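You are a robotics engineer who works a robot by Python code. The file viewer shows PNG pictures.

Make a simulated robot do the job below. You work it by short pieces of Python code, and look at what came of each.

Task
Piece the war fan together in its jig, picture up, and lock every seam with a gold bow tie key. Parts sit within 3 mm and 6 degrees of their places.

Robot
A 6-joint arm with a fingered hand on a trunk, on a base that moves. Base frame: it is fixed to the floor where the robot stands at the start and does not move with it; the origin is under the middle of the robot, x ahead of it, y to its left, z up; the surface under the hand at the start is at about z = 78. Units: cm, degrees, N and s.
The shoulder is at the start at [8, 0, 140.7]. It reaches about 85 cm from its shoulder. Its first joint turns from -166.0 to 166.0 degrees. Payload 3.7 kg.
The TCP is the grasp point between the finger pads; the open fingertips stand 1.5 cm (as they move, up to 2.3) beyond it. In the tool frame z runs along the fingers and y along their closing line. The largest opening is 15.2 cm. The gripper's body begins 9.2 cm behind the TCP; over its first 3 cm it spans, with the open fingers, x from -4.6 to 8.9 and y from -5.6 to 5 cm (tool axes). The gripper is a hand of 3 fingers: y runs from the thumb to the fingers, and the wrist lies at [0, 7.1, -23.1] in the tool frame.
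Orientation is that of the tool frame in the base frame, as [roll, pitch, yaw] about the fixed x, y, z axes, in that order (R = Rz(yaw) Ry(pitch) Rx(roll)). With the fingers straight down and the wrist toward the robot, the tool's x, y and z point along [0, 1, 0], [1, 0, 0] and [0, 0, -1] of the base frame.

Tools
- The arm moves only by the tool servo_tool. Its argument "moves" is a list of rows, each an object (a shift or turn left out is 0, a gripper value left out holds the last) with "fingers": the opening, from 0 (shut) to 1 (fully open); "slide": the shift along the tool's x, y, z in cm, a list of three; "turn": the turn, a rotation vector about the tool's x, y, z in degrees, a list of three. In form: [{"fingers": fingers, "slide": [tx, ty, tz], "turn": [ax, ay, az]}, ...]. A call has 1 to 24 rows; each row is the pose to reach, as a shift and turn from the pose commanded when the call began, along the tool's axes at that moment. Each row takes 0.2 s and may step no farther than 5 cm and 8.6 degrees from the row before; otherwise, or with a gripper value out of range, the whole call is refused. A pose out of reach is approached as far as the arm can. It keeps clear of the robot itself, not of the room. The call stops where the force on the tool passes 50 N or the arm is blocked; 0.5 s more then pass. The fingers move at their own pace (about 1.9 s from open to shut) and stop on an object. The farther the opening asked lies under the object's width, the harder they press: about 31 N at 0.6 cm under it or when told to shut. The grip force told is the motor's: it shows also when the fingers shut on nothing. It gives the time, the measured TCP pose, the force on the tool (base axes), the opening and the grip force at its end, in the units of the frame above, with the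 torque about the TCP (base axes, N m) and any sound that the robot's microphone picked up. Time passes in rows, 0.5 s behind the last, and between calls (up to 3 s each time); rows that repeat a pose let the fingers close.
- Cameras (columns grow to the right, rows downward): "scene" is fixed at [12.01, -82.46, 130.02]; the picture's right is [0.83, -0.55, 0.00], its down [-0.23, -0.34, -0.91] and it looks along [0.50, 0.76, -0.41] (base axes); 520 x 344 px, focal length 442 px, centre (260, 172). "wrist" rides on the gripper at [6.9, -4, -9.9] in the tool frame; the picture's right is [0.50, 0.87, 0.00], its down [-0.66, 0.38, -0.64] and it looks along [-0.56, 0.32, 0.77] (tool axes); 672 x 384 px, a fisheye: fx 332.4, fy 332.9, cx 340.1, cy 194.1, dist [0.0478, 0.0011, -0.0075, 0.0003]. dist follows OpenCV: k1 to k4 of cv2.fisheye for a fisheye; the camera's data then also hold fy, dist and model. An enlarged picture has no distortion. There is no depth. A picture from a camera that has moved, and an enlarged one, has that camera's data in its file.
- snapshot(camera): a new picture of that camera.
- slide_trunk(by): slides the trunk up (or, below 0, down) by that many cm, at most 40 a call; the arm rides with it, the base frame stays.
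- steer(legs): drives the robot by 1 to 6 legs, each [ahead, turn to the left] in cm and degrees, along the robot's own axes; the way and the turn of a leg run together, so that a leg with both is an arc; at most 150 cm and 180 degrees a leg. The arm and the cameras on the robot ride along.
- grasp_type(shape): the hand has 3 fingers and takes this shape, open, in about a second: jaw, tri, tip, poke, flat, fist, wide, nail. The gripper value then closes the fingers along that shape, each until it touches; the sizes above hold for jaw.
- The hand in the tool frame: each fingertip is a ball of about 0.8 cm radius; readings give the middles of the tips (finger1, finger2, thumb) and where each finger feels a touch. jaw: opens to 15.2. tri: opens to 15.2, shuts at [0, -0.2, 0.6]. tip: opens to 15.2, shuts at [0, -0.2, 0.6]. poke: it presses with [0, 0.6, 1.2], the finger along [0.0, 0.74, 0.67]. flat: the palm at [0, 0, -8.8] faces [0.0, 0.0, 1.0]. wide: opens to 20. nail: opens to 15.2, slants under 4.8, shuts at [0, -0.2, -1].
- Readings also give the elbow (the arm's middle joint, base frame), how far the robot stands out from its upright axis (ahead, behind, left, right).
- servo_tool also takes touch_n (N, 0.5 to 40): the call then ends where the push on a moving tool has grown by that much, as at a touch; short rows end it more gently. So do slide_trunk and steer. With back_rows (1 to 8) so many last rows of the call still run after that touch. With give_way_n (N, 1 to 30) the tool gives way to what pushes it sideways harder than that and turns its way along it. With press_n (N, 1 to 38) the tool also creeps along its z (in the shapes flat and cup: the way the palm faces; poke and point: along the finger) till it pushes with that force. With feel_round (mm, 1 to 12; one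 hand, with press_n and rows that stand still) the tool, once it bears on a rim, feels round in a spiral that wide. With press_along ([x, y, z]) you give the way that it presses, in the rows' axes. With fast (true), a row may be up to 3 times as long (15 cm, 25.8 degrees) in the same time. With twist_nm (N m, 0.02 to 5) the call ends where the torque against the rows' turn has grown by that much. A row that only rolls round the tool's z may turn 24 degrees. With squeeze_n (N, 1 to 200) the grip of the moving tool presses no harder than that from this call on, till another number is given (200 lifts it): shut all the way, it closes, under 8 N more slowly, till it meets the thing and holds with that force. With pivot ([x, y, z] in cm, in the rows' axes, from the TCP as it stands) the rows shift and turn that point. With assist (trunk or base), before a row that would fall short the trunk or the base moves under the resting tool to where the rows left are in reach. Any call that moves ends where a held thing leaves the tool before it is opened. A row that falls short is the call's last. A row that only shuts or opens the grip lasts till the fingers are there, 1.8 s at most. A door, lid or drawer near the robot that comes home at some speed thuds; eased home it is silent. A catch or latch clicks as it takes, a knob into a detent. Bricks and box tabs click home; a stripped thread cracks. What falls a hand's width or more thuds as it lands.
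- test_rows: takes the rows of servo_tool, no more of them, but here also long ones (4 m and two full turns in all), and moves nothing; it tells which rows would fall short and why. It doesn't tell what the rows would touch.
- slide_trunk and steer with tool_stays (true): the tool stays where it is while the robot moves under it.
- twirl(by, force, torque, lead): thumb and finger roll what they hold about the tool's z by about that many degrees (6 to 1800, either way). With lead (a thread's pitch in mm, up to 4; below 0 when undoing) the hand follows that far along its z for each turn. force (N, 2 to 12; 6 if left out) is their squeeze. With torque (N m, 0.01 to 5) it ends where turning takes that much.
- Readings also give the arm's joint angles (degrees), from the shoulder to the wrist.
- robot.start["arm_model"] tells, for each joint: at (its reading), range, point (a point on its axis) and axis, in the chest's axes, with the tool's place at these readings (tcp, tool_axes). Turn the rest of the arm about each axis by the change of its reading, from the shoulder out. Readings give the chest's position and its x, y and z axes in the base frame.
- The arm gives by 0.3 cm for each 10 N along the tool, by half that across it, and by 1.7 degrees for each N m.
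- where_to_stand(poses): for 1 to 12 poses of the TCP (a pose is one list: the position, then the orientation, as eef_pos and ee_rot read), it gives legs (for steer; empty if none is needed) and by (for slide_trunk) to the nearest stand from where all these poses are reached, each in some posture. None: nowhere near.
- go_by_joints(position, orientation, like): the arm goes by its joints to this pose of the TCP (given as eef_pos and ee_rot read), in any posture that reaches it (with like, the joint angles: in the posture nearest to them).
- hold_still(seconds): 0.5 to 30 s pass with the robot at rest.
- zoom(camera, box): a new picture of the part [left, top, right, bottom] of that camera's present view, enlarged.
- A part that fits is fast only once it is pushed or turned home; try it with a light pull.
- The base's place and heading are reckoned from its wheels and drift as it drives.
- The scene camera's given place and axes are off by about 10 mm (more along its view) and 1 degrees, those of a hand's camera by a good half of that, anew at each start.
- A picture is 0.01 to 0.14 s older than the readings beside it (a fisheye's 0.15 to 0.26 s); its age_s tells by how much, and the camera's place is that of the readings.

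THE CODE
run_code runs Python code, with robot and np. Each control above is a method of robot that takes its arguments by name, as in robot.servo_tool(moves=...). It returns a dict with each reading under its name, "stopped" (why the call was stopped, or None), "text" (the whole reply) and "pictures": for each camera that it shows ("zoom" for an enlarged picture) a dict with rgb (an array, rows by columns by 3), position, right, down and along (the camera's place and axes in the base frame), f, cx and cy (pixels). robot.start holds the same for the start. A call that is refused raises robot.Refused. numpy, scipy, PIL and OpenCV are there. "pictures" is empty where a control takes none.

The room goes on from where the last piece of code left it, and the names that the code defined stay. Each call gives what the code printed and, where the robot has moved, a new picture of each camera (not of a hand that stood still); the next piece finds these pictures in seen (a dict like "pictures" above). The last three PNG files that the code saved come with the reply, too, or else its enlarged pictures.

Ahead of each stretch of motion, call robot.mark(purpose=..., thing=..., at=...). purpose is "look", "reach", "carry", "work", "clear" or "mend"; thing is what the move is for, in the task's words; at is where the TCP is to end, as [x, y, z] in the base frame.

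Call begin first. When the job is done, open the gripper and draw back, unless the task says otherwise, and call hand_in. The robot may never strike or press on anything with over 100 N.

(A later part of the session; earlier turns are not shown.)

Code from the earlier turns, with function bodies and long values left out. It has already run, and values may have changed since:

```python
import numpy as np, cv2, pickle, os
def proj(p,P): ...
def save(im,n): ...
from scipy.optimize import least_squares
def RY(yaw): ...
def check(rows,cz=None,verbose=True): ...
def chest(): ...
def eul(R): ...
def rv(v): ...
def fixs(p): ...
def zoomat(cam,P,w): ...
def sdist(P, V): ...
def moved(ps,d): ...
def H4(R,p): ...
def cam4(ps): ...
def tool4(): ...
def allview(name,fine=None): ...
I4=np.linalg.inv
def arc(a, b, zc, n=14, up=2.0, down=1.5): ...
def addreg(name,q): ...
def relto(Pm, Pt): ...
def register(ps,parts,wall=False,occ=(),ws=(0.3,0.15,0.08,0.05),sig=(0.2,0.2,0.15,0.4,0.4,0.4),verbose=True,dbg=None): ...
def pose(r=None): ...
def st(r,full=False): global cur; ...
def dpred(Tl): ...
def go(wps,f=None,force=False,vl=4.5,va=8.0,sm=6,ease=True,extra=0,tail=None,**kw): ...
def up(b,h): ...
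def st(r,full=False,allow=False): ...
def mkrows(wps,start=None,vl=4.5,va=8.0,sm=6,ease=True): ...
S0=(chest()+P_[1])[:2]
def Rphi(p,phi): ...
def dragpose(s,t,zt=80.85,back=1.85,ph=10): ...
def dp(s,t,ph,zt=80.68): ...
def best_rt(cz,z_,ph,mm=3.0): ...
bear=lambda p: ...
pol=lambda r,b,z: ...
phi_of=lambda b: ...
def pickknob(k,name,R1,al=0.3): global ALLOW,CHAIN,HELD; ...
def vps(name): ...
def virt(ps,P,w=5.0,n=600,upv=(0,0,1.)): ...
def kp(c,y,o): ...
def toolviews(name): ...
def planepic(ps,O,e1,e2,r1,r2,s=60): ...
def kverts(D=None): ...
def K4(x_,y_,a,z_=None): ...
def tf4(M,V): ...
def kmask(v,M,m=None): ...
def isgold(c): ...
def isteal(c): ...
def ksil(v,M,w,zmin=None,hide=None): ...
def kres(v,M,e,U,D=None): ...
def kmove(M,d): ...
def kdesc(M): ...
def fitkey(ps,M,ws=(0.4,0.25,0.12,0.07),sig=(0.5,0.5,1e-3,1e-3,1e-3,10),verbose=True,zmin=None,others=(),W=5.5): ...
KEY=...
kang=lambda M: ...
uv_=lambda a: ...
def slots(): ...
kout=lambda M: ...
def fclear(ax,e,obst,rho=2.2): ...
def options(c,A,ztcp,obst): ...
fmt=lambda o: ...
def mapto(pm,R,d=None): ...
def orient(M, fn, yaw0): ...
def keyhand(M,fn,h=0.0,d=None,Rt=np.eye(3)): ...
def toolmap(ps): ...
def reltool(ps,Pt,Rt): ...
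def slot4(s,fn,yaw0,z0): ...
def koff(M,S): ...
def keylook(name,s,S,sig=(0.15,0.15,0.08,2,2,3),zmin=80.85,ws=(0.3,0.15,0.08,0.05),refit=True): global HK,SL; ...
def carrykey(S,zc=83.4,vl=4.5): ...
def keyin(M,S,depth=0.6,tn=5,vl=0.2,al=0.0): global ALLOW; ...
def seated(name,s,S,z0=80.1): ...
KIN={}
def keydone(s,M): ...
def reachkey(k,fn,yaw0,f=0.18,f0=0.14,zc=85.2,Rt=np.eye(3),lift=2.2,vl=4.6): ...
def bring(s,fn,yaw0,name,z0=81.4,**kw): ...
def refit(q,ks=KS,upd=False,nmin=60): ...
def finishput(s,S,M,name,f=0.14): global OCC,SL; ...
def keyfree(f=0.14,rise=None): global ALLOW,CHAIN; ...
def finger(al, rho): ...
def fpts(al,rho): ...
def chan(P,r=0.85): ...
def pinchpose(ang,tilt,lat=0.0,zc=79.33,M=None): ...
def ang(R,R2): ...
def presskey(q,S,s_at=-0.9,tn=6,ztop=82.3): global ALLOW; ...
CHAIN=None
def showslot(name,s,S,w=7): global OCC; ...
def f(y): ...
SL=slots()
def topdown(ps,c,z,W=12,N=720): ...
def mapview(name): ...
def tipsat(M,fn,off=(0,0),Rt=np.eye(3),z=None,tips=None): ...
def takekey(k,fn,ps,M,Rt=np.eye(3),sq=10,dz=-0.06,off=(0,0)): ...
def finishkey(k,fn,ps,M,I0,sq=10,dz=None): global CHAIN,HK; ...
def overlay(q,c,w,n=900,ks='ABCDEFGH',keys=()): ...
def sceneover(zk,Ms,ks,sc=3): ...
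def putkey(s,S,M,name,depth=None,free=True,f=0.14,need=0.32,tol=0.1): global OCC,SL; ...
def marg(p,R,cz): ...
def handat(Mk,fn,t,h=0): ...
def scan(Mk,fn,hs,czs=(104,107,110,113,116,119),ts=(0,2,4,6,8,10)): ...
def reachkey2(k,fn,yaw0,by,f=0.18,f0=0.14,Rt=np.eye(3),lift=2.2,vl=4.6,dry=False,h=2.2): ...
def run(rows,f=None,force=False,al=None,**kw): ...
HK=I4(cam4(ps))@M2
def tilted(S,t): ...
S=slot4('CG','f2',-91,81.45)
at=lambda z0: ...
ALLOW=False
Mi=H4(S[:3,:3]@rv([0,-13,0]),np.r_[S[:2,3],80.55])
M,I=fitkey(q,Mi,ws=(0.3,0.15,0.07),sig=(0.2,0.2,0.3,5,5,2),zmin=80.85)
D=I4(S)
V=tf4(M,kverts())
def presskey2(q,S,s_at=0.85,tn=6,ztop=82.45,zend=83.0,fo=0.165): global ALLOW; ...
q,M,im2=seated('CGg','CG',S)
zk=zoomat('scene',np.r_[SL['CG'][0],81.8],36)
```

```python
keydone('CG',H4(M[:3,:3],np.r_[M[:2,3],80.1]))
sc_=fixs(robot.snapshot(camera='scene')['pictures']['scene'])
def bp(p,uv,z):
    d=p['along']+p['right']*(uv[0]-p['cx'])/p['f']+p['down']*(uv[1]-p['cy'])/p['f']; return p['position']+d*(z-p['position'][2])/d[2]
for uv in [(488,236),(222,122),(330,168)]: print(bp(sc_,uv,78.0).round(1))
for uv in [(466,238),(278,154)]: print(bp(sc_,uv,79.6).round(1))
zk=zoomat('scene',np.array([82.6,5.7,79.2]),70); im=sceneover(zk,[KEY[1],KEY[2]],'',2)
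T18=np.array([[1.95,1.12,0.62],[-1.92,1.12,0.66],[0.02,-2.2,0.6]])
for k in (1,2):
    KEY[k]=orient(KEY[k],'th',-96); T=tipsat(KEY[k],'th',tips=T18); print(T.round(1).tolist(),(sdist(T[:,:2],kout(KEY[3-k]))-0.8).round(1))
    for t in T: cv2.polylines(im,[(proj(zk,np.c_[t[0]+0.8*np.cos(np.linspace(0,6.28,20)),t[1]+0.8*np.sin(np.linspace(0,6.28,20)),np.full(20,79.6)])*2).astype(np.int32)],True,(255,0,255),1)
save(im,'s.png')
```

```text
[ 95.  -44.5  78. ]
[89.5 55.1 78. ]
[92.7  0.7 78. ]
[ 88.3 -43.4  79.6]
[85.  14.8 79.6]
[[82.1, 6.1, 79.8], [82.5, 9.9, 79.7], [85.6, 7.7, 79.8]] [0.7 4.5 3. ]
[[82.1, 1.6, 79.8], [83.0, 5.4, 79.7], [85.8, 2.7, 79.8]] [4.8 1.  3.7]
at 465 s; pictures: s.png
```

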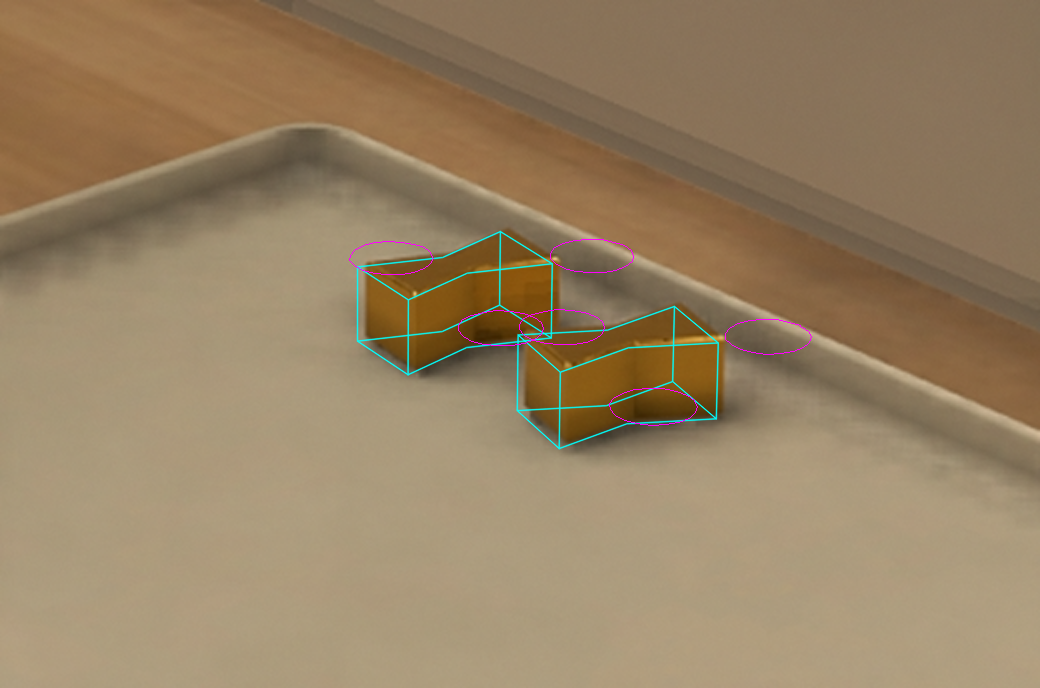

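```python
for uv in [(560/2,228/2),(1040/2,445/2),(780/2,328/2)]: print(bp(zk,(uv[0]-3.5,uv[1]+2),79.6).round(2))
def farhand(Mk,s,t,h=0.0,hz=1.85):
    R=Mk[:3,:3]@rv([0,-t,0])@RY(-90); c=tf4(Mk,np.array([s,0,hz+h])); return c,R
for s_,t_ in [(-0.45,3.5),(-0.45,4.0),(-0.7,3.5),(-0.9,3.0)]:
    for k in (1,2):
        c,R=farhand(KEY[k],s_,t_); print(k,s_,t_,R[:,2].round(2),[round(marg(mapto(c+[0,0,h],R),R,chest()[2])[0],1) for h in (0,2.2)])
c,R=farhand(KEY[1],-0.6,3.7,2.2); hv=(mapto(c,R),R); a=pose()
def inarc(a,b,zc,dr=2.0,up_=0.3,down=1.0):
    w=arc(a,b,zc,up=up_,down=down); s_=np.r_[0,np.cumsum(np.linalg.norm(np.diff([p[:2] for p,_ in w],axis=0),axis=1))]; out=[]
    for (p,R),u in zip(w,s_/s_[-1]):
        e=np.r_[p[:2]-S0,0]; out.append((p-e/np.linalg.norm(e)*dr*np.sin(np.pi*u),R))
    return out
rows=mkrows([up(a,1.3)],vl=1.1,ease=False); n0=len(rows); rows+=mkrows(inarc(rows[-1],hv,85.3),start=rows[-1],vl=4.6,va=8.2); rows+=[rows[-1]]
check(rows); print([round(marg(*r,chest()[2])[0],1) for r in rows]); print([r[0].round(1).tolist() for r in rows])
```

```text
[85.72  9.01 79.6 ]
[86.34 -3.86 79.6 ]
[86.    2.85 79.6 ]
1 -0.45 3.5 [ 0.06 -0.01 -1.  ] [np.float64(3.9), np.float64(4.3)]
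2 -0.45 3.5 [ 0.06 -0.01 -1.  ] [np.float64(3.3), np.float64(3.8)]
1 -0.45 4.0 [ 0.07 -0.01 -1.  ] [np.float64(4.8), np.float64(5.3)]
2 -0.45 4.0 [ 0.07 -0.02 -1.  ] [np.float64(4.2), np.float64(4.7)]
1 -0.7 3.5 [ 0.06 -0.01 -1.  ] [np.float64(5.1), np.float64(5.6)]
2 -0.7 3.5 [ 0.06 -0.01 -1.  ] [np.float64(4.5), np.float64(4.9)]
1 -0.9 3.0 [ 0.05 -0.01 -1.  ] [np.float64(5.1), np.float64(5.6)]
2 -0.9 3.0 [ 0.05 -0.01 -1.  ] [np.float64(4.5), np.float64(5.0)]
rows 14 margin 2.5 Dmax 59.9 elbow z 98 jump 5 q_end [  -9.   72.    0.   38.  -11.  -68. -165.]
[np.float64(2.5), np.float64(2.5), np.float64(3.5), np.float64(5.7), np.float64(8.9), np.float64(12.3), np.float64(14.3), np.float64(14.5), np.float64(12.5), np.float64(9.6), np.float64(7.5), np.float64(5.9), np.float64(5.4), np.float64(5.4)]
[[68.9, 40.1, 84.0], [68.9, 40.1, 84.7], [69.3, 39.2, 85.1], [70.3, 37.2, 85.3], [71.6, 34.1, 85.3], [73.3, 30.0, 85.3], [75.0, 25.9, 85.3], [76.7, 21.7, 85.3], [78.4, 17.6, 85.3], [80.1, 13.4, 85.3], [81.2, 10.3, 84.8], [81.8, 8.5, 83.7], [81.9, 8.2, 82.7], [81.9, 8.2, 82.7]]
at 465 s; pictures: none, as the robot has not moved
```

```python
TF=3.3
def reachfar(k,f0,f=0.27,lift=1.3):
    c,R=farhand(KEY[k],-0.55,TF,2.2); hv=(mapto(c,R),R); a=pose()
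    rows=mkrows([up(a,lift)],vl=1.1,ease=False); n0=len(rows); rows+=mkrows(inarc(rows[-1],hv,85.3,dr=1.5),start=rows[-1],vl=4.6,va=8.2); rows+=[rows[-1]]
    robot.mark(purpose='reach',thing='gold bow tie key',at=(hv[0]-[0,0,2.2]).round(1).tolist())
    run(rows,[f0]*(n0+1)+[f]*(len(rows)-n0-1)); print(cur['fingertips'],cur.get('touch'))
    ps=moved(allview('k%da'%k,[200,0,480,280]),dpred(tool4()))
    M,I=fitkey(ps,KEY[k],sig=(0.5,0.5,0.12,1e-3,1e-3,10),others=[KEY[j] for j in KEY if j!=k]); print(tf4(I4(M),toolmap(ps)[:3,3]).round(2))
    im,px=topdown(ps,np.array(M[:2,3])+[1,0],79.6+M[2,3]-78.57,W=10,N=605); cv2.polylines(im,[px(kout(M)).round().astype(np.int32)],True,(0,255,255),1)
    save(np.hstack([I['im'],im]),'o.png'); return ps,M,I
ps,M,I=reachfar(1,0.0)
```

```text
rows 14 margin 2.5 Dmax 59.9 elbow z 99 jump 4 q_end [  -9.   73.    0.   36.  -11.  -67. -165.]
t 468.0 pos [82.47  8.04 82.5 ] rot [-176.7    0.   -95.5] F [0.3, -0.1, -0.2] w 4.19 gf 0.1 cz 106.85 
  err [ 0.48 -0.15 -0.18] [ 0.  -0.   0.3] | chain [ 0.71 -0.17 -0.07] [-0.  -0.2  0.2] [-8.4, 74.3, 0.0, 32.3, -10.5, -64.5, -165.2]
[[2.53, 1.41, 0.68], [-2.49, 1.36, 0.57], [0.0, -2.83, 0.57]] None
key [82.76  8.27 78.55] ang -5.9 lean [-0. -0.] d [ 0.26  0.29 -0.02  0.   -0.   -0.18] n 80 med 0.003
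[-0.29 -0.42  3.88]
at 468 s; pictures: scene, wrist, o.png
```

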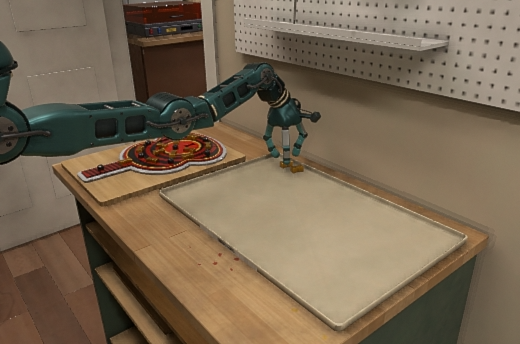

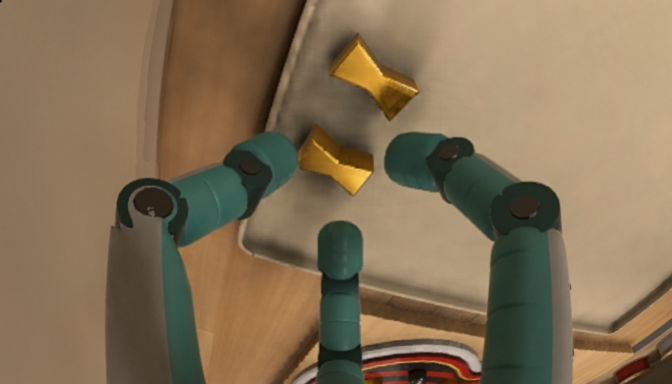

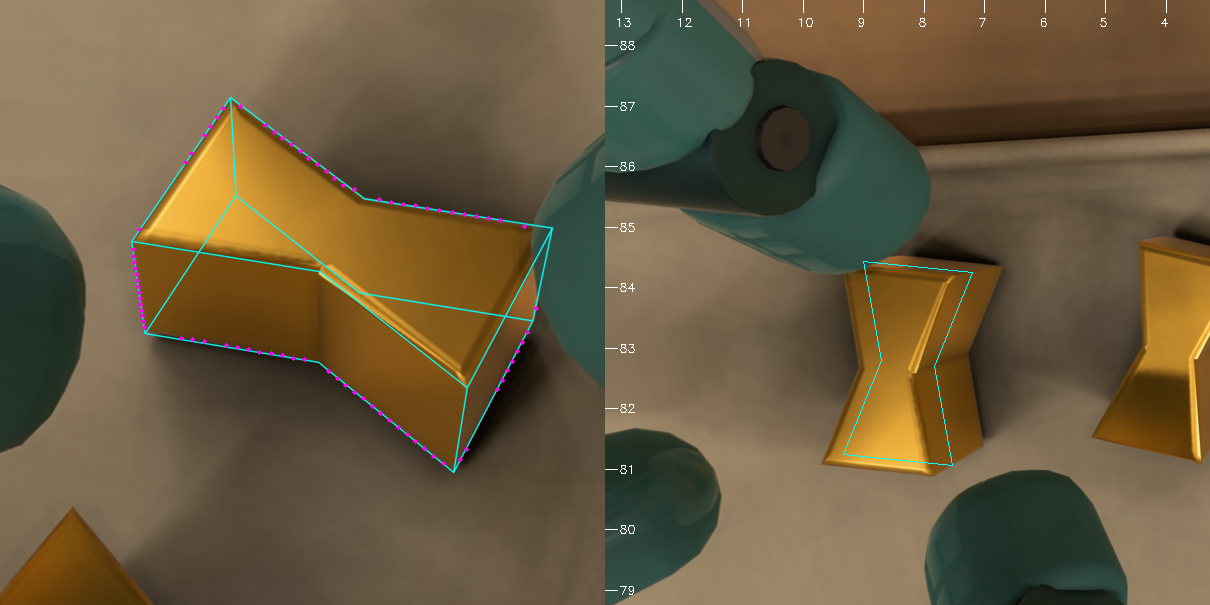

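```python
KEY[2],_=fitkey(ps,KEY[2],sig=(0.5,0.5,0.12,1e-3,1e-3,10))
def downfar(k,ps,M,s=-0.39,hz=1.85):
    global ALLOW
    c,R=farhand(M,s,TF,0,hz); b=reltool(ps,c,R); print(marg(*b,chest()[2])[:3])
    ALLOW=True; r=go([up(b,1.4),b],vl=0.5,sm=0,extra=1,al=0.1); ALLOW=False; print(r['fingertips'],r.get('touch'))
    ps=moved(allview('k%db'%k,[200,0,480,280]),dpred(tool4())); M,I0=fitkey(ps,M,sig=(0.3,0.3,0.12,1e-3,1e-3,5),others=[KEY[j] for j in KEY if j!=k])
    print('hand in key',tf4(I4(M),toolmap(ps)[:3,3]).round(2)); save(I0['im'],'o.png'); return ps,M,I0
ps,M,I0=downfar(1,ps,M)
```

```text
key [83.03  3.8  78.52] ang -13.6 lean [-0. -0.] d [ 0.25  0.31 -0.05  0.   -0.   -0.08] n 58 med 0.004
(np.float64(1.7199556921424275), np.float64(100.35205798841757), np.float64(60.076290290427124))
rows 7 margin 1.7 Dmax 60.1 elbow z 100 jump 1 q_end [  -9.   73.    0.   30.  -12.  -62. -164.]
t 469.6 pos [82.26  8.66 80.41] rot [-176.7    0.   -96. ] F [-1.5, 1.0, 0.0] w 4.14 gf 0.0 cz 106.84 
  err [-0.15  0.2  -0.06] [ 0.1 -0.  -0.1] | chain [ 0.5   0.04 -0.13] [ 0.1 -0.2  0.1] [-9.1, 72.4, 0.0, 32.1, -11.6, -62.7, -163.5]
[[2.53, 1.41, 0.68], [-2.49, 1.36, 0.57], [0.0, -2.83, 0.57]] [None, None, [-0.53, -3.52, 0.99]]
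key [82.65  8.2  78.5 ] ang -6.3 lean [-0. -0.] d [-0.11 -0.07 -0.06  0.   -0.   -0.33] n 80 med 0.002
hand in key [-0.45  0.26  1.83]
at 470 s; pictures: scene, wrist, o.png
```

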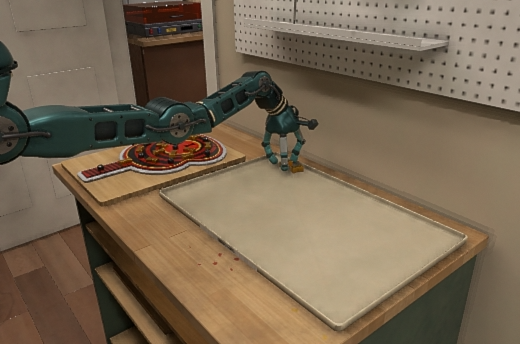

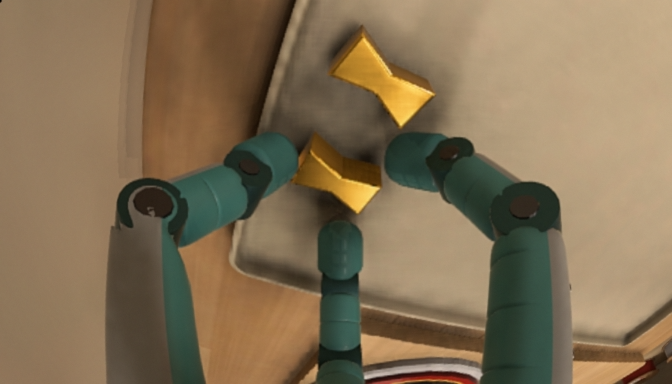

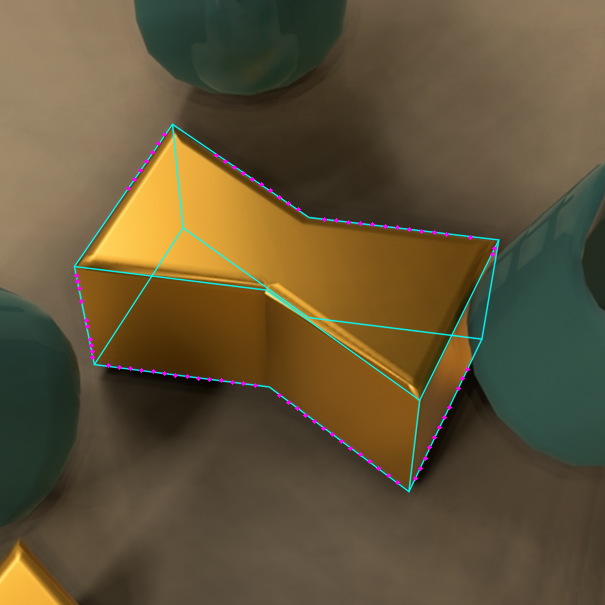

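```python
def closefar(k,ps,M,I0,sq=10):
    global HK,CHAIN
    oth=[KEY[j] for j in KEY if j!=k]; h=tf4(I4(M),toolmap(ps)[:3,3]); sl=[float(0.85*h[1]),0,float(h[2]-1.85)]
    mv=[{'slide':sl}]+[{'slide':sl,'fingers':0}]*4; r=st(robot.servo_tool(moves=mv,squeeze_n=sq)); print(r['fingertips'],r.get('touch'))
    if CHAIN is not None: CHAIN=(CHAIN[0]+CHAIN[1]@sl,CHAIN[1])
    ps=moved(allview('k%dc'%k,[200,0,480,280]),dpred(tool4())); G=toolmap(ps)
    Mp=H4(M[:3,:3],np.r_[G[:2,3]-(M[:3,:3]@[0.95,-0.15,0])[:2],M[2,3]])
    M,I=fitkey(ps,Mp,ws=(0.4,0.25,0.12,0.07),sig=(0.3,0.3,0.06,2,2,5),others=oth)
    HK=I4(cam4(ps))@M; h=tf4(I4(M),G[:3,3]); print('hand in key',h.round(2)); save(I['im'],'o.png'); return ps,M
ps,M=closefar(1,ps,M,I0)
```

```text
t 472.3 pos [82.26  8.46 80.52] rot [-176.7    0.   -96. ] F [-0.23, 0.42, 0.1] w 1.18 gf 10.0 cz 106.84 
[[1.2, 0.78, 0.47], [-0.84, 0.56, 0.58], [0.02, -1.17, 0.48]] [[0.67, 0.53, 0.62], [-0.47, 0.46, 0.58], [0.02, -0.63, 0.47]]
key [81.25  8.42 78.49] ang -4.3 lean [-0.1 -0.2] d [-0.05 -0.14 -0.01  0.19 -0.09  1.92] n 19 med 0.004
hand in key [ 0.98 -0.04  1.95]
at 472 s; pictures: scene, wrist, o.png
```

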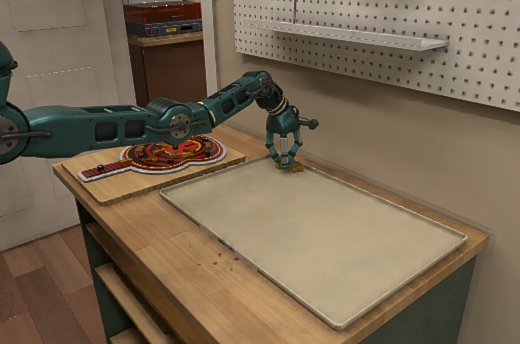

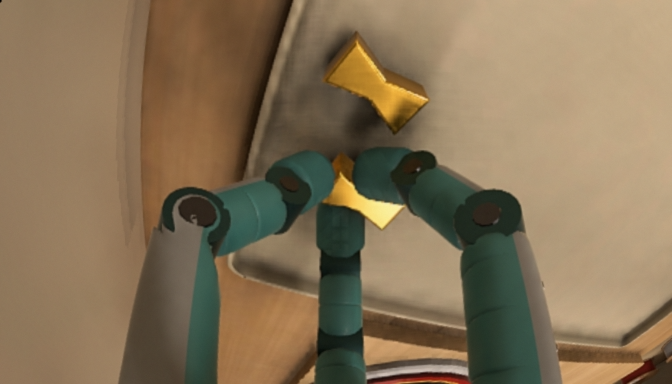

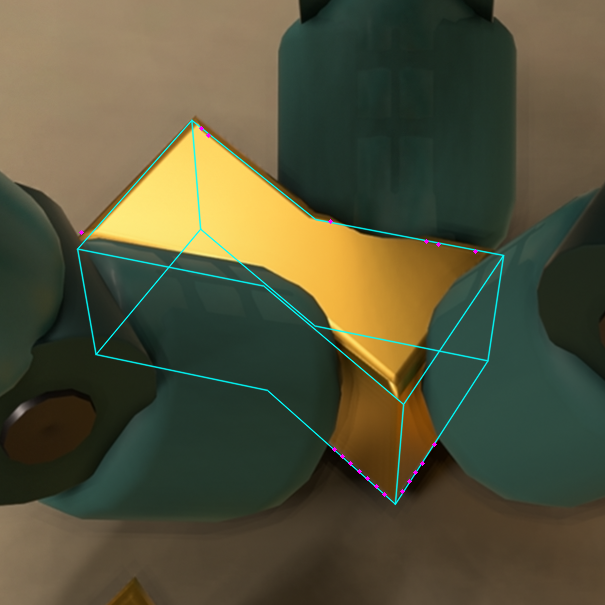

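```python
robot.mark(purpose='mend',thing='gold bow tie key',at=(pose()[0]-[0,0,0.15]).round(1).tolist())
sl=[0,0,0.16]; mv=[{'slide':[0,0,0.05],'fingers':0.125},{'slide':sl,'fingers':0.125}]+[{'slide':sl,'fingers':0}]*3
r=st(robot.servo_tool(moves=mv,squeeze_n=10)); print(r['fingertips'],r.get('touch'))
if CHAIN is not None: CHAIN=(CHAIN[0]+CHAIN[1]@sl,CHAIN[1])
ps=moved(allview('k1d',[200,0,480,280]),dpred(tool4())); G=toolmap(ps)
M,I=fitkey(ps,M,ws=(0.25,0.12,0.07),sig=(0.3,0.3,0.05,1.5,1.5,5),others=[KEY[2]])
HK=I4(cam4(ps))@M; h=tf4(I4(M),G[:3,3]); print('hand in key',h.round(2)); save(I['im'],'o.png')
```

```text
t 474.7 pos [82.36  8.49 80.29] rot [-176.7    0.   -95.9] F [0.26, 0.03, -0.02] w 0.97 gf 9.7 cz 106.84 
[[1.26, 0.7, 0.57], [-1.1, 0.5, 0.6], [-0.03, -1.17, 0.59]] [[0.65, 0.57, 0.61], [-0.41, 0.54, 0.62], [-0.01, -0.59, 0.51]]
key [81.3   8.51 78.49] ang -3.2 lean [ 0.1 -0.6] d [0.05 0.08 0.   0.4  0.16 1.18] n 27 med 0.008
hand in key [ 1.03 -0.1   1.71]
at 475 s; pictures: scene, wrist, o.png
```

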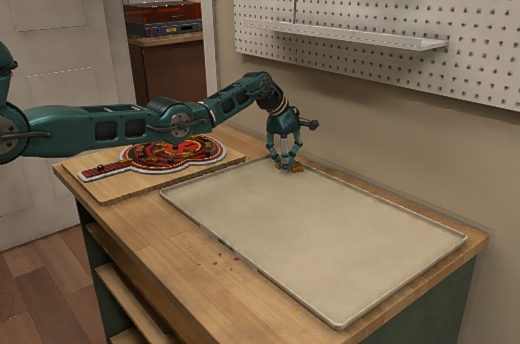

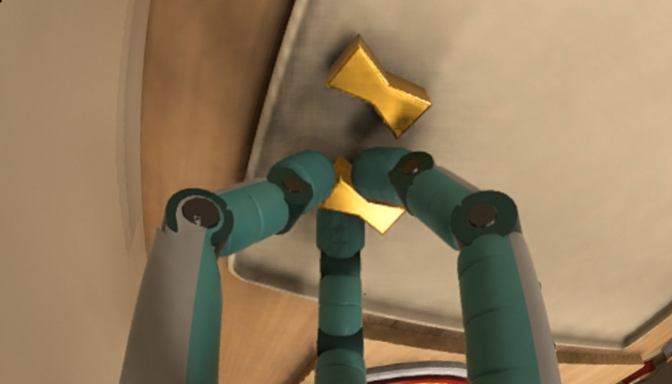

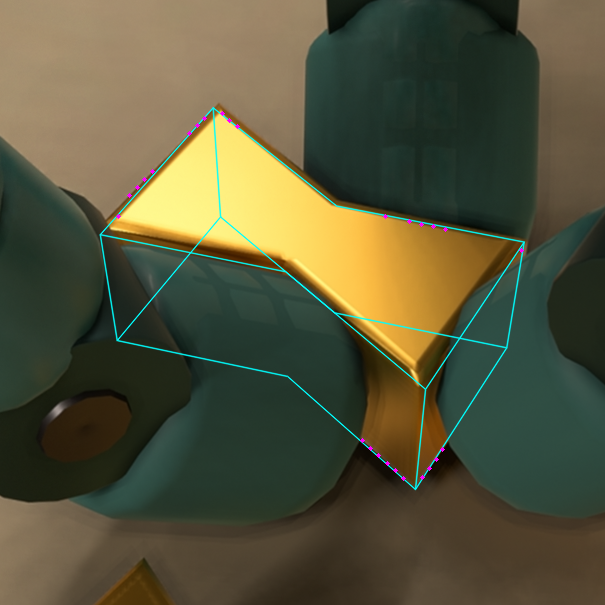

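```python
KEY.pop(1); S,M,im=bring('BC','th',-87,'BCd',vl=3.4); OCC=[(kout(M),M[2,3]+1.6)]; refit(mapview('BCd'),'BC'); save(im,'o.png')
zk=zoomat('scene',np.r_[SL['BC'][0],81.8],36); save(sceneover(zk,[M],'BC',2),'s.png')
```

```text
rows 16 margin 2.5 Dmax 59.9 elbow z 94 jump 4 q_end [ -38.   63.    0.   60.  -26.  -87. -149.]
t 478.4 pos [67.37 34.6  83.18] rot [-176.6   -0.3  -90.3] F [-0.2, -0.1, 0.2] w 0.98 gf 9.8 cz 106.84 
  err [ 0.32  0.08 -0.05] [0.1 0.  0. ] | chain [ 0.57  0.09 -0.1 ] [ 0.2 -0.1  0.2] [-38.2, 63.5, 0.0, 58.8, -25.6, -86.3, -148.4]
[[1.26, 0.7, 0.57], [-1.1, 0.5, 0.6], [0.01, -1.11, 0.54]] [[0.69, 0.48, 0.59], [-0.59, 0.54, 0.6], [-0.01, -0.49, 0.48]]
key [66.43 34.62 81.32] ang 1.2 lean [0.4 0. ] d [-0.01  0.05  0.01 -0.09  0.35 -1.24] n 27 med 0.003
reg [ 0.04 -0.07 -0.03 -0.07 -0.01 -0.02] along 0.34 across 0.03 bottom over top 0.35 turn -1.2 lean [0.4 0. ] | hand in key [ 1.04 -0.12  1.71]
B [0. 0. 0.] 10 | C [ 0.01  0.03 -0.68] 109 |
at 478 s; pictures: scene, wrist, o.png, s.png
```

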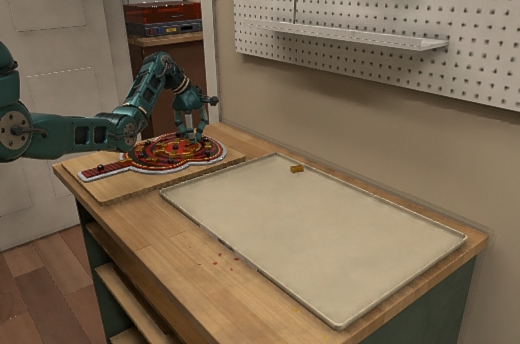

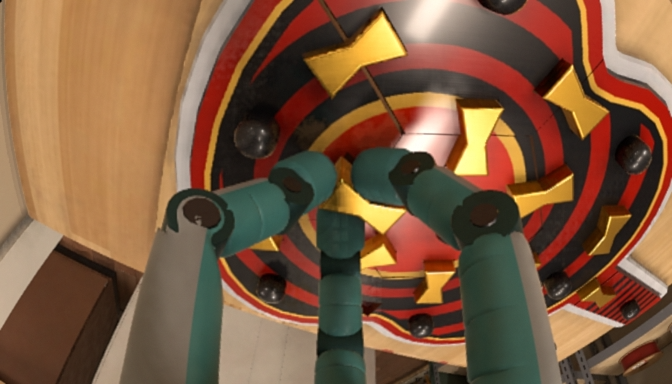

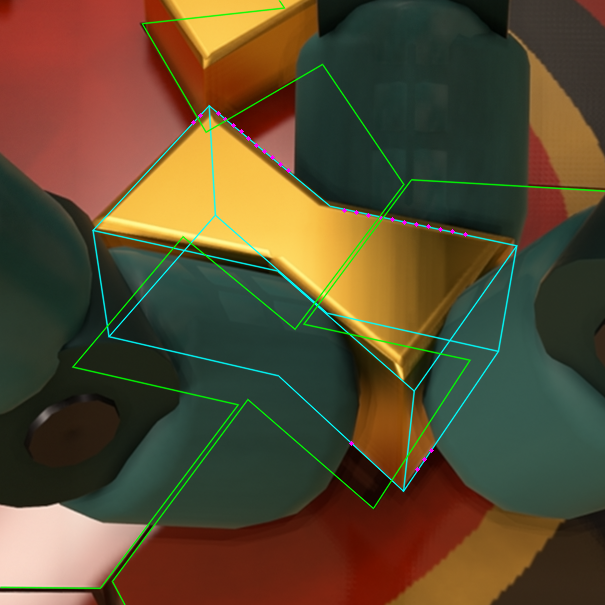

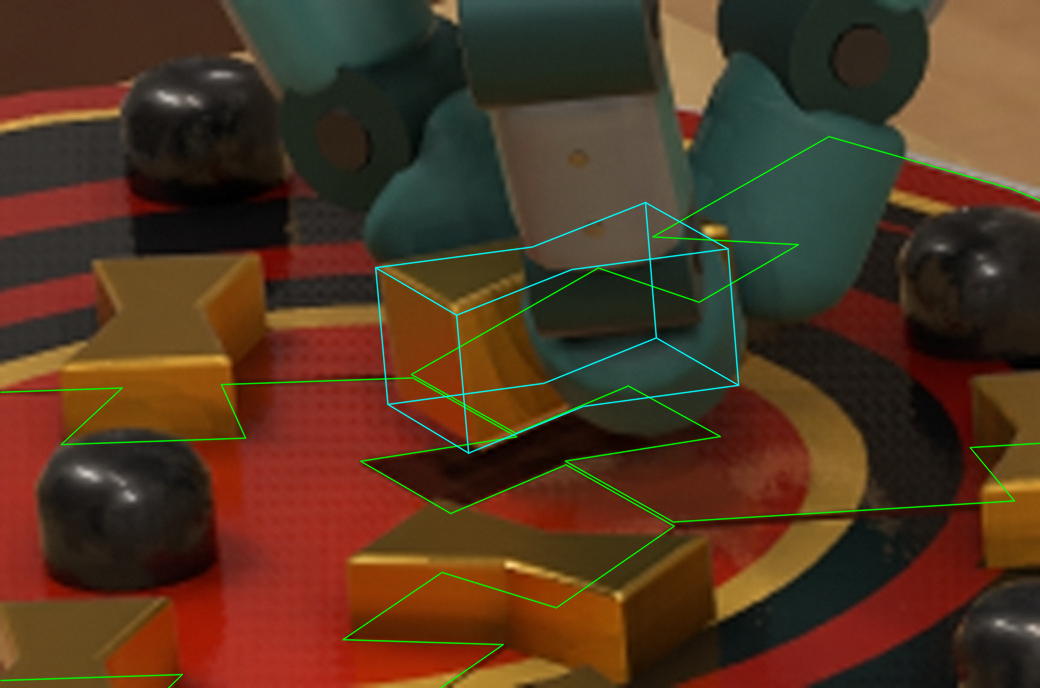

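```python
q=moved(mapview('BCd'),np.zeros(6)); q,d=register(q,list('ABCDEFGH'),wall=True,occ=[(kout(M),M[2,3]+1.6)],verbose=False)
Mv=cam4(q)@HK; 
def ptfit(M0,obs,sig=(0.3,0.3,0.3,5,5,5)):
    sg=np.array(sig)
    def res(u):
        V=tf4(kmove(M0,u*sg),kverts()); r=[]
        for v,sc,pts,sd in obs:
            for i,uv in pts.items(): r+=list((proj(v,V[i])*sc-np.array(uv))/sd)
        return np.r_[r,u]
    s=least_squares(res,np.zeros(6)); print((s.x*sg).round(2),s.fun[:-6].round(1)); return kmove(M0,s.x*sg)
v=virt(q,Mv[:3,3]+[0,0,0.7],5.5,605); print(proj(v,tf4(Mv,kverts()))[[11,6,9,8,2,10]].round(0))
o=proj(v,tf4(Mv,kverts()))[[11,6,9,8,2,10]]-np.array([(209,106),(93,230),(517,246),(414,390),(403,490),(330,206)]); print(o.round(0)); o=o.mean(0)
wp={i:np.array(u)+o for i,u in {11:(209,106),6:(94,227),9:(516,238),8:(403,383),2:(403,490),10:(331,203)}.items()}
sp={11:(378,266),6:(455,313),0:(466,450),5:(391,405),8:(725,227)}
M2=ptfit(Mv,[(v,1,wp,3.0),(zk,2,sp,4.0)]); print(koff(M2,S))
_,im=overlay(q,Mv[:3,3]+[0,0,0.7],5.5,700,'BC',[M2]); save(im,'o.png'); save(sceneover(zk,[M2],'BC',2),'s.png')
```

```text
[[208. 110.]
 [ 92. 235.]
 [516. 250.]
 [414. 396.]
 [403. 496.]
 [330. 211.]]
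[[-1.  4.]
 [-1.  5.]
 [-1.  4.]
 [-0.  6.]
 [ 0.  6.]
 [-0.  5.]]
[ 0.01 -0.03  0.09 -0.55 -3.04 -1.76] [ 0.8 -0.4 -1.3 -0.5  0.   0.3  1.  -0.5  0.  -0.1 -0.8 -0.6 -0.4  0.3
 -0.7  0.3  1.5  0.1  1.3 -0.7  0.4  2.1]
along 0.41 across -0.02 bottom over top 0.44 turn -3.0 lean [-2.6  0.7]
at 478 s; pictures: o.png, s.png
```

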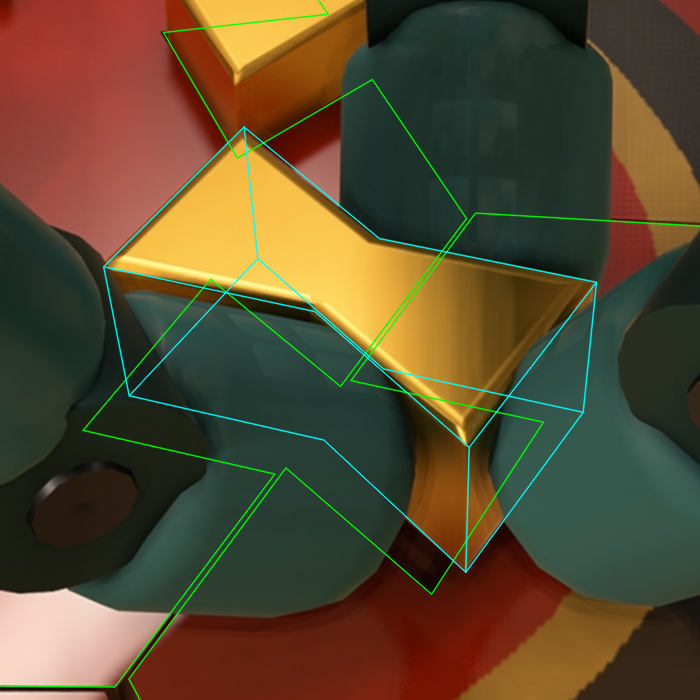

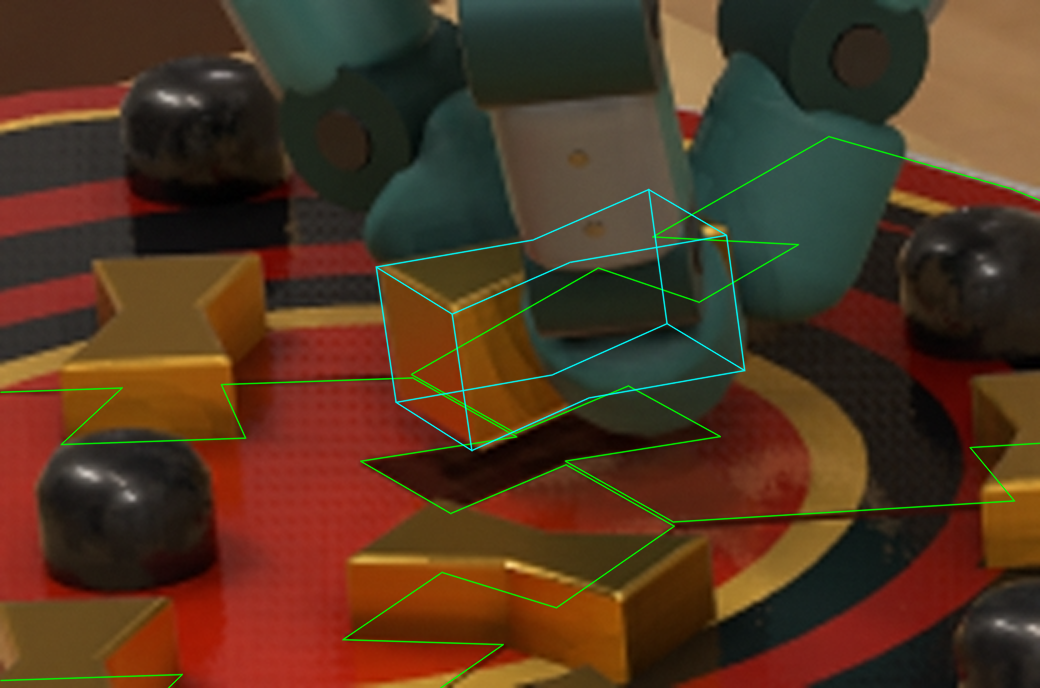

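```python
HK=I4(cam4(q))@M2; HKe=I4(tool4())@M2
tg=relto(M2,H4(S[:3,:3]@rv([0,-0.3,0]),np.r_[S[:2,3],81.2])); print(tg[0]-pose()[0],eul(tg[1]))
robot.mark(purpose='work',thing='gold bow tie key',at=(tg[0]-[0,0,0.55]).round(1).tolist())
r=go([tg],vl=0.2,va=2,extra=1,al=0.0); print(r['fingertips'],r.get('touch'))
def look2(name,s,S):
    ps=moved(allview(name,[200,0,480,280]),dpred(tool4())); Mv=cam4(ps)@HK
    q,d=register(ps,list('ABCDEFGH'),wall=True,occ=[(kout(Mv),Mv[2,3]+1.6)],ws=(0.3,0.15,0.08,0.05),verbose=False); addreg(name,q); Mv=cam4(q)@HK
    Me=tool4()@HKe; print('reg',d.round(2)); print('cam',koff(Mv,S)); print('fk ',koff(Me,S))
    v,im=overlay(q,Mv[:3,3]+[0,0,0.7],5.5,700,s,[Mv]); save(np.hstack([v['rgb'],im]),'o.png')
    zk=zoomat('scene',np.r_[SL[s][0],81.8],36); save(sceneover(zk,[Mv],s,2),'s.png'); return q,Mv,Me,v,zk
q,Mv,Me,v,zk=look2('BCd2','BC',S)
```

```text
[-0.33701573  0.03226594 -0.25026317] [-178.906, 0.253, -87.274]
rows 4 margin 21.0 Dmax 56.2 elbow z 95 jump 1 q_end [ -37.   64.    0.   58.  -22.  -87. -151.]
t 479.7 pos [67.06 34.49 82.94] rot [-1.789e+02  1.000e-01 -8.770e+01] F [0.3, 0.3, -0.4] w 0.98 gf 9.8 cz 106.84 
  err [ 0.02 -0.15  0.01] [-0.1  0.  -0.4] | chain [ 0.59 -0.05 -0.1 ] [ 0.1 -0.1 -0.3] [-37.3, 63.8, 0.0, 58.3, -22.1, -86.8, -150.8]
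[[1.26, 0.7, 0.57], [-1.1, 0.5, 0.6], [0.01, -1.11, 0.54]] [[0.67, 0.47, 0.71], [-0.55, 0.49, 0.6], [-0.03, -0.52, 0.53]]
reg [-0.02  0.02 -0.02 -0.03  0.07  0.09]
cam along -0.06 across -0.07 bottom over top 0.26 turn -0.3 lean [-0.2  0.1]
fk  along 0.01 across -0.15 bottom over top 0.24 turn -0.4 lean [-0.3  0.1]
at 480 s; pictures: scene, wrist, o.png, s.png
```

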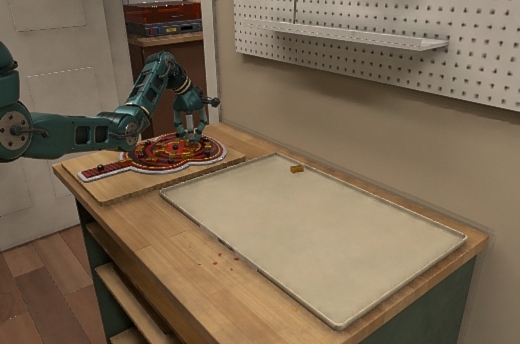

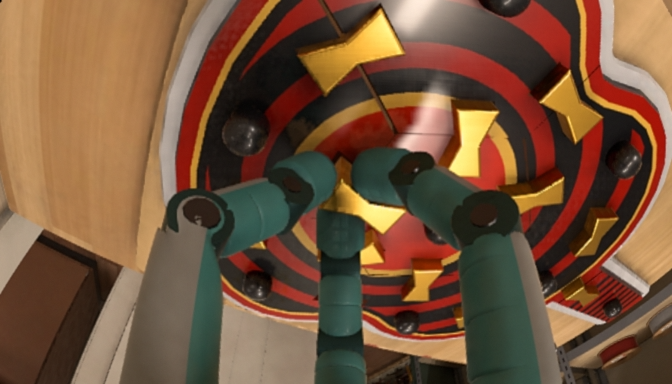

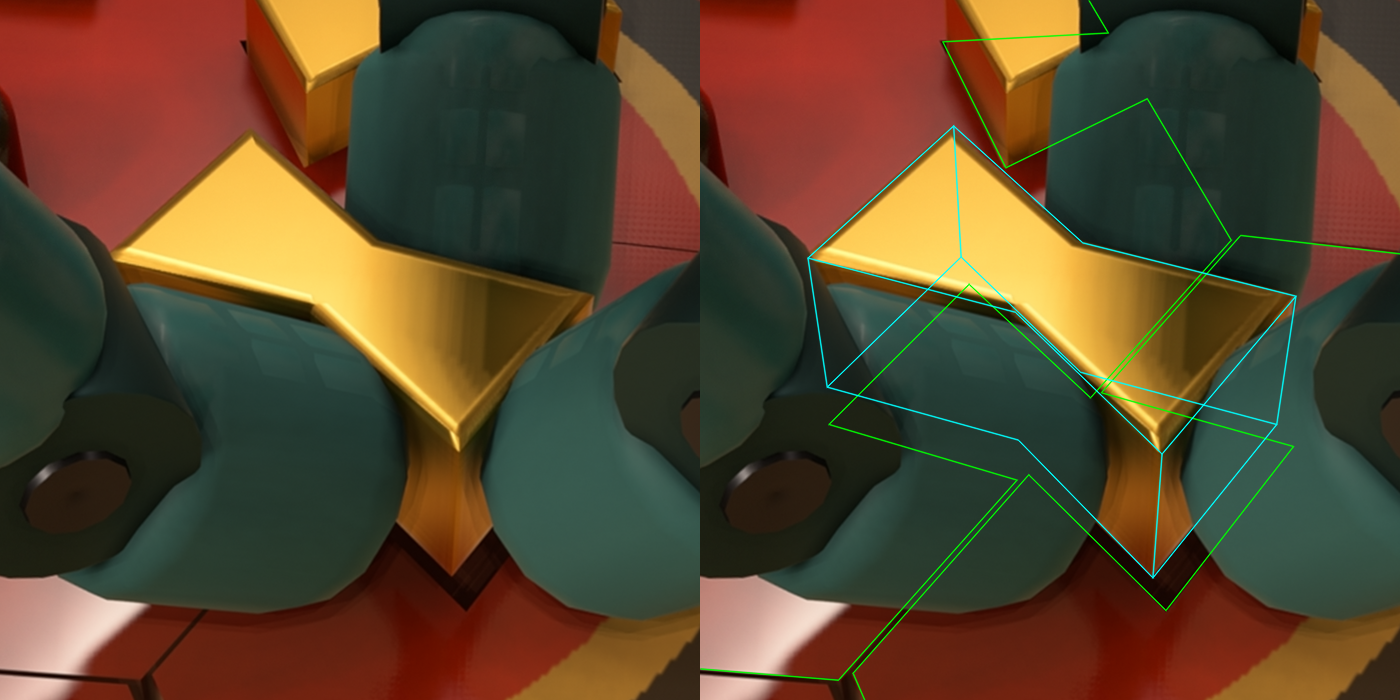

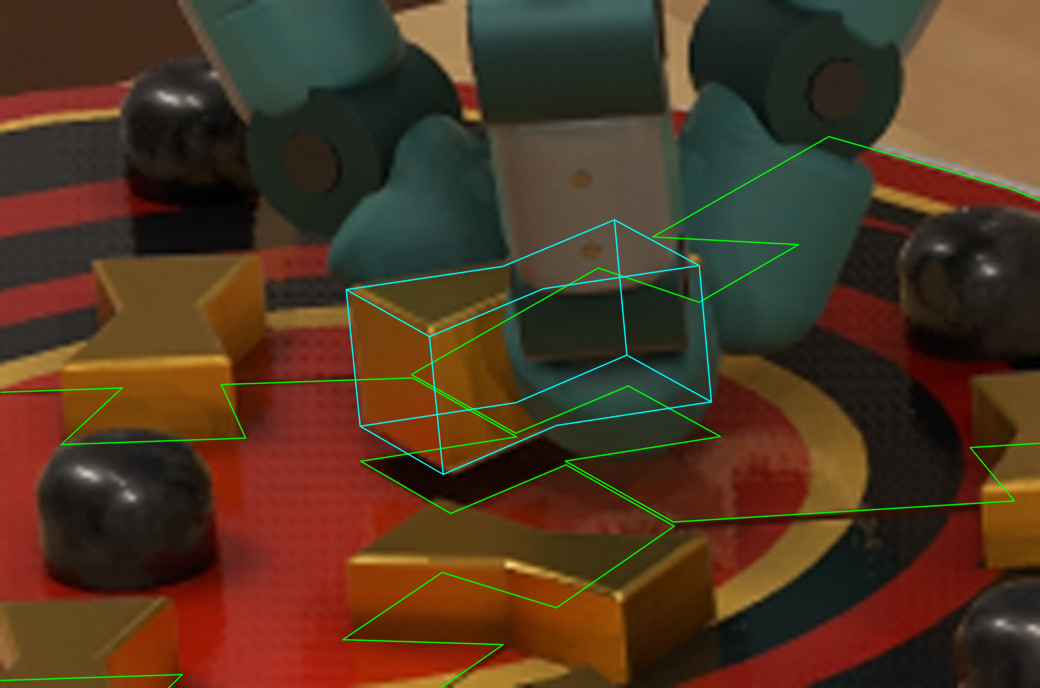

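```python
HKe=I4(tool4())@Mv
r=keyin(Mv,S,0.42,tn=4,vl=0.15,al=0.0); q,Mv,Me,v,zk=look2('BCe','BC',S)
```

```text
rows 6 margin 20.4 Dmax 56.3 elbow z 95 jump 0 q_end [ -37.   63.    0.   58.  -22.  -86. -151.]
t 481.4 pos [67.09 34.66 82.39] rot [-179.     0.2  -87.1] F [-0.4, -0.1, 2.7] w 1.06 gf 10.5 cz 106.85 
  err [-0.03  0.1   0.14] [ 0.  -0.2  0.2] | chain [0.56 0.04 0.04] [ 0.1 -0.2 -0. ] [-37.3, 63.5, 0.0, 57.6, -21.7, -85.7, -150.8]
[[1.17, 0.66, 0.46], [-1.1, 0.5, 0.6], [0.01, -1.11, 0.54]] [[0.64, 0.51, 0.46], [-0.67, 0.65, 0.82], [0.0, -0.55, 0.5]] None
reg [-0.01 -0.02 -0.01 -0.06 -0.03  0.02]
cam along 0.03 across 0.05 bottom over top -0.29 turn 0.2 lean [-0.3 -0. ]
fk  along -0.02 across 0.09 bottom over top -0.28 turn 0.2 lean [-0.2 -0. ]
at 481 s; pictures: scene, wrist, o.png, s.png
```

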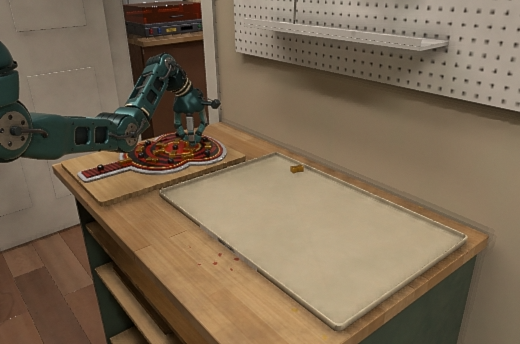

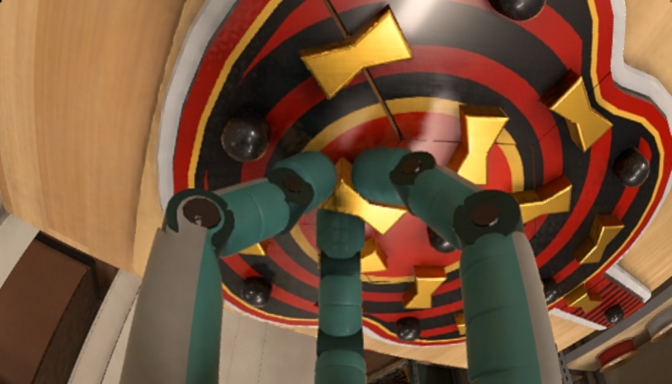

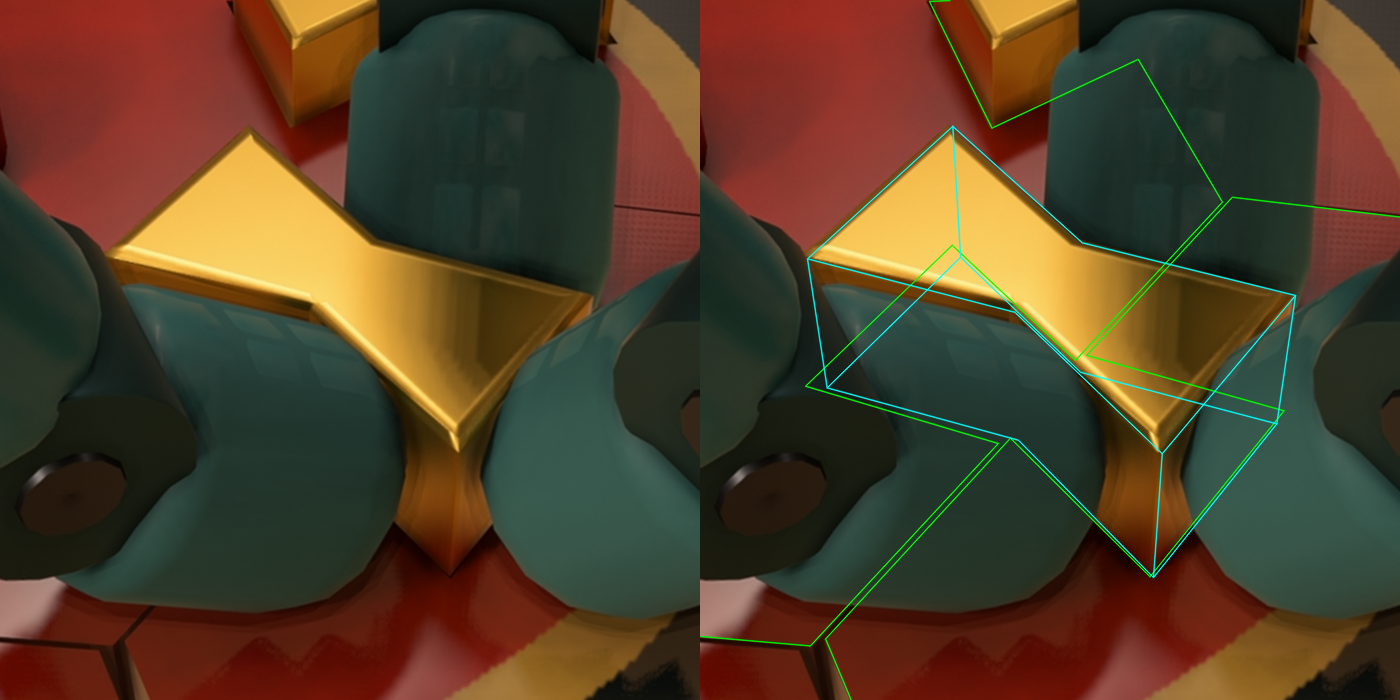

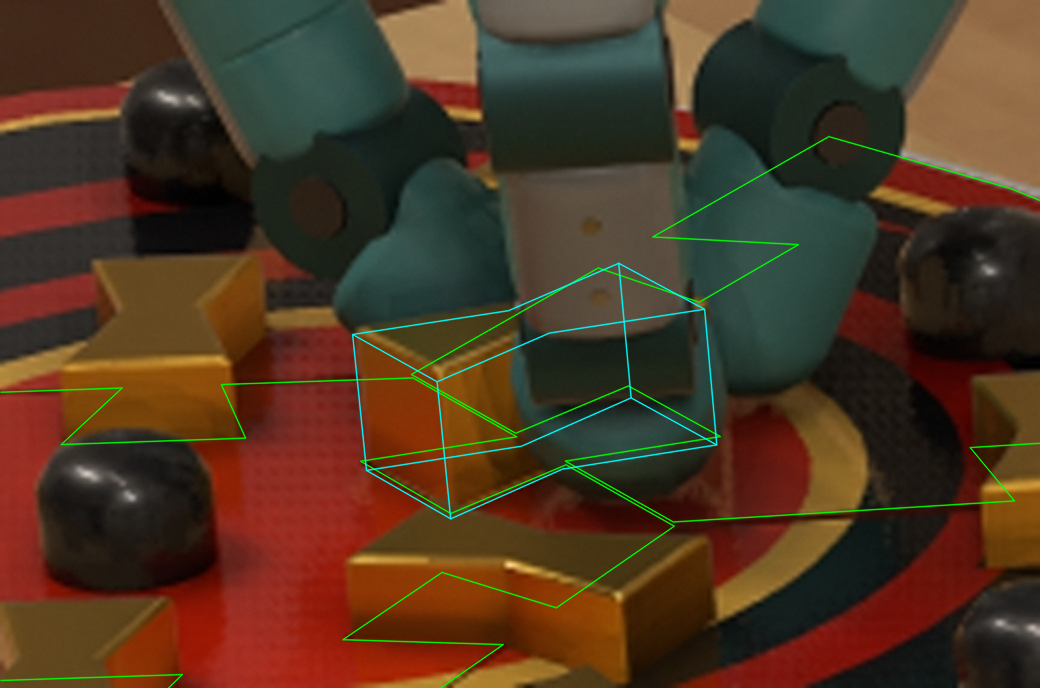

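```python
def keyfree2(f=0.16,rise=0.28):
    global ALLOW,CHAIN
    p,R=pose(); robot.mark(purpose='clear',thing='gold bow tie key',at=(p+[0,0,2]).round(1).tolist())
    mv=[{'fingers':f,'slide':[0,0,-0.03]},{'fingers':f,'slide':[0,0,-rise]}]
    ALLOW=True; r=st(robot.servo_tool(moves=mv)); ALLOW=False; print(r['fingertips'],r.get('touch'))
    if CHAIN is not None: CHAIN=None if r['stopped'] else (CHAIN[0]+CHAIN[1]@[0,0,-rise],CHAIN[1])
keyfree2(); q,M,im2=seated('BCf','BC',S); save(im2,'o.png')
zk=zoomat('scene',np.r_[SL['BC'][0],81.8],36); save(sceneover(zk,[H4(S[:3,:3],np.r_[S[:2,3],80.1])],'BC',2),'s.png')
```

```text
t 483.1 pos [67.08 34.6  82.31] rot [-179.1    0.   -87.2] F [-0.5, -0.2, 0.3] w 2.51 gf 10.8 cz 106.84 
[[1.46, 0.83, 0.3], [-1.3, 0.69, 0.3], [0.03, -1.5, 0.42]] None
key [66.12 34.58 80.11] ang 2.7 lean [-0.1  0.1] d [ 0.02  0.01  0.01 -0.06 -0.13  0.21] n 28 med 0.003
along 0.02 across 0.00 bottom over top -0.86 turn 0.2 lean [-0.1  0.1]
at 483 s; pictures: scene, wrist, o.png, s.png
```

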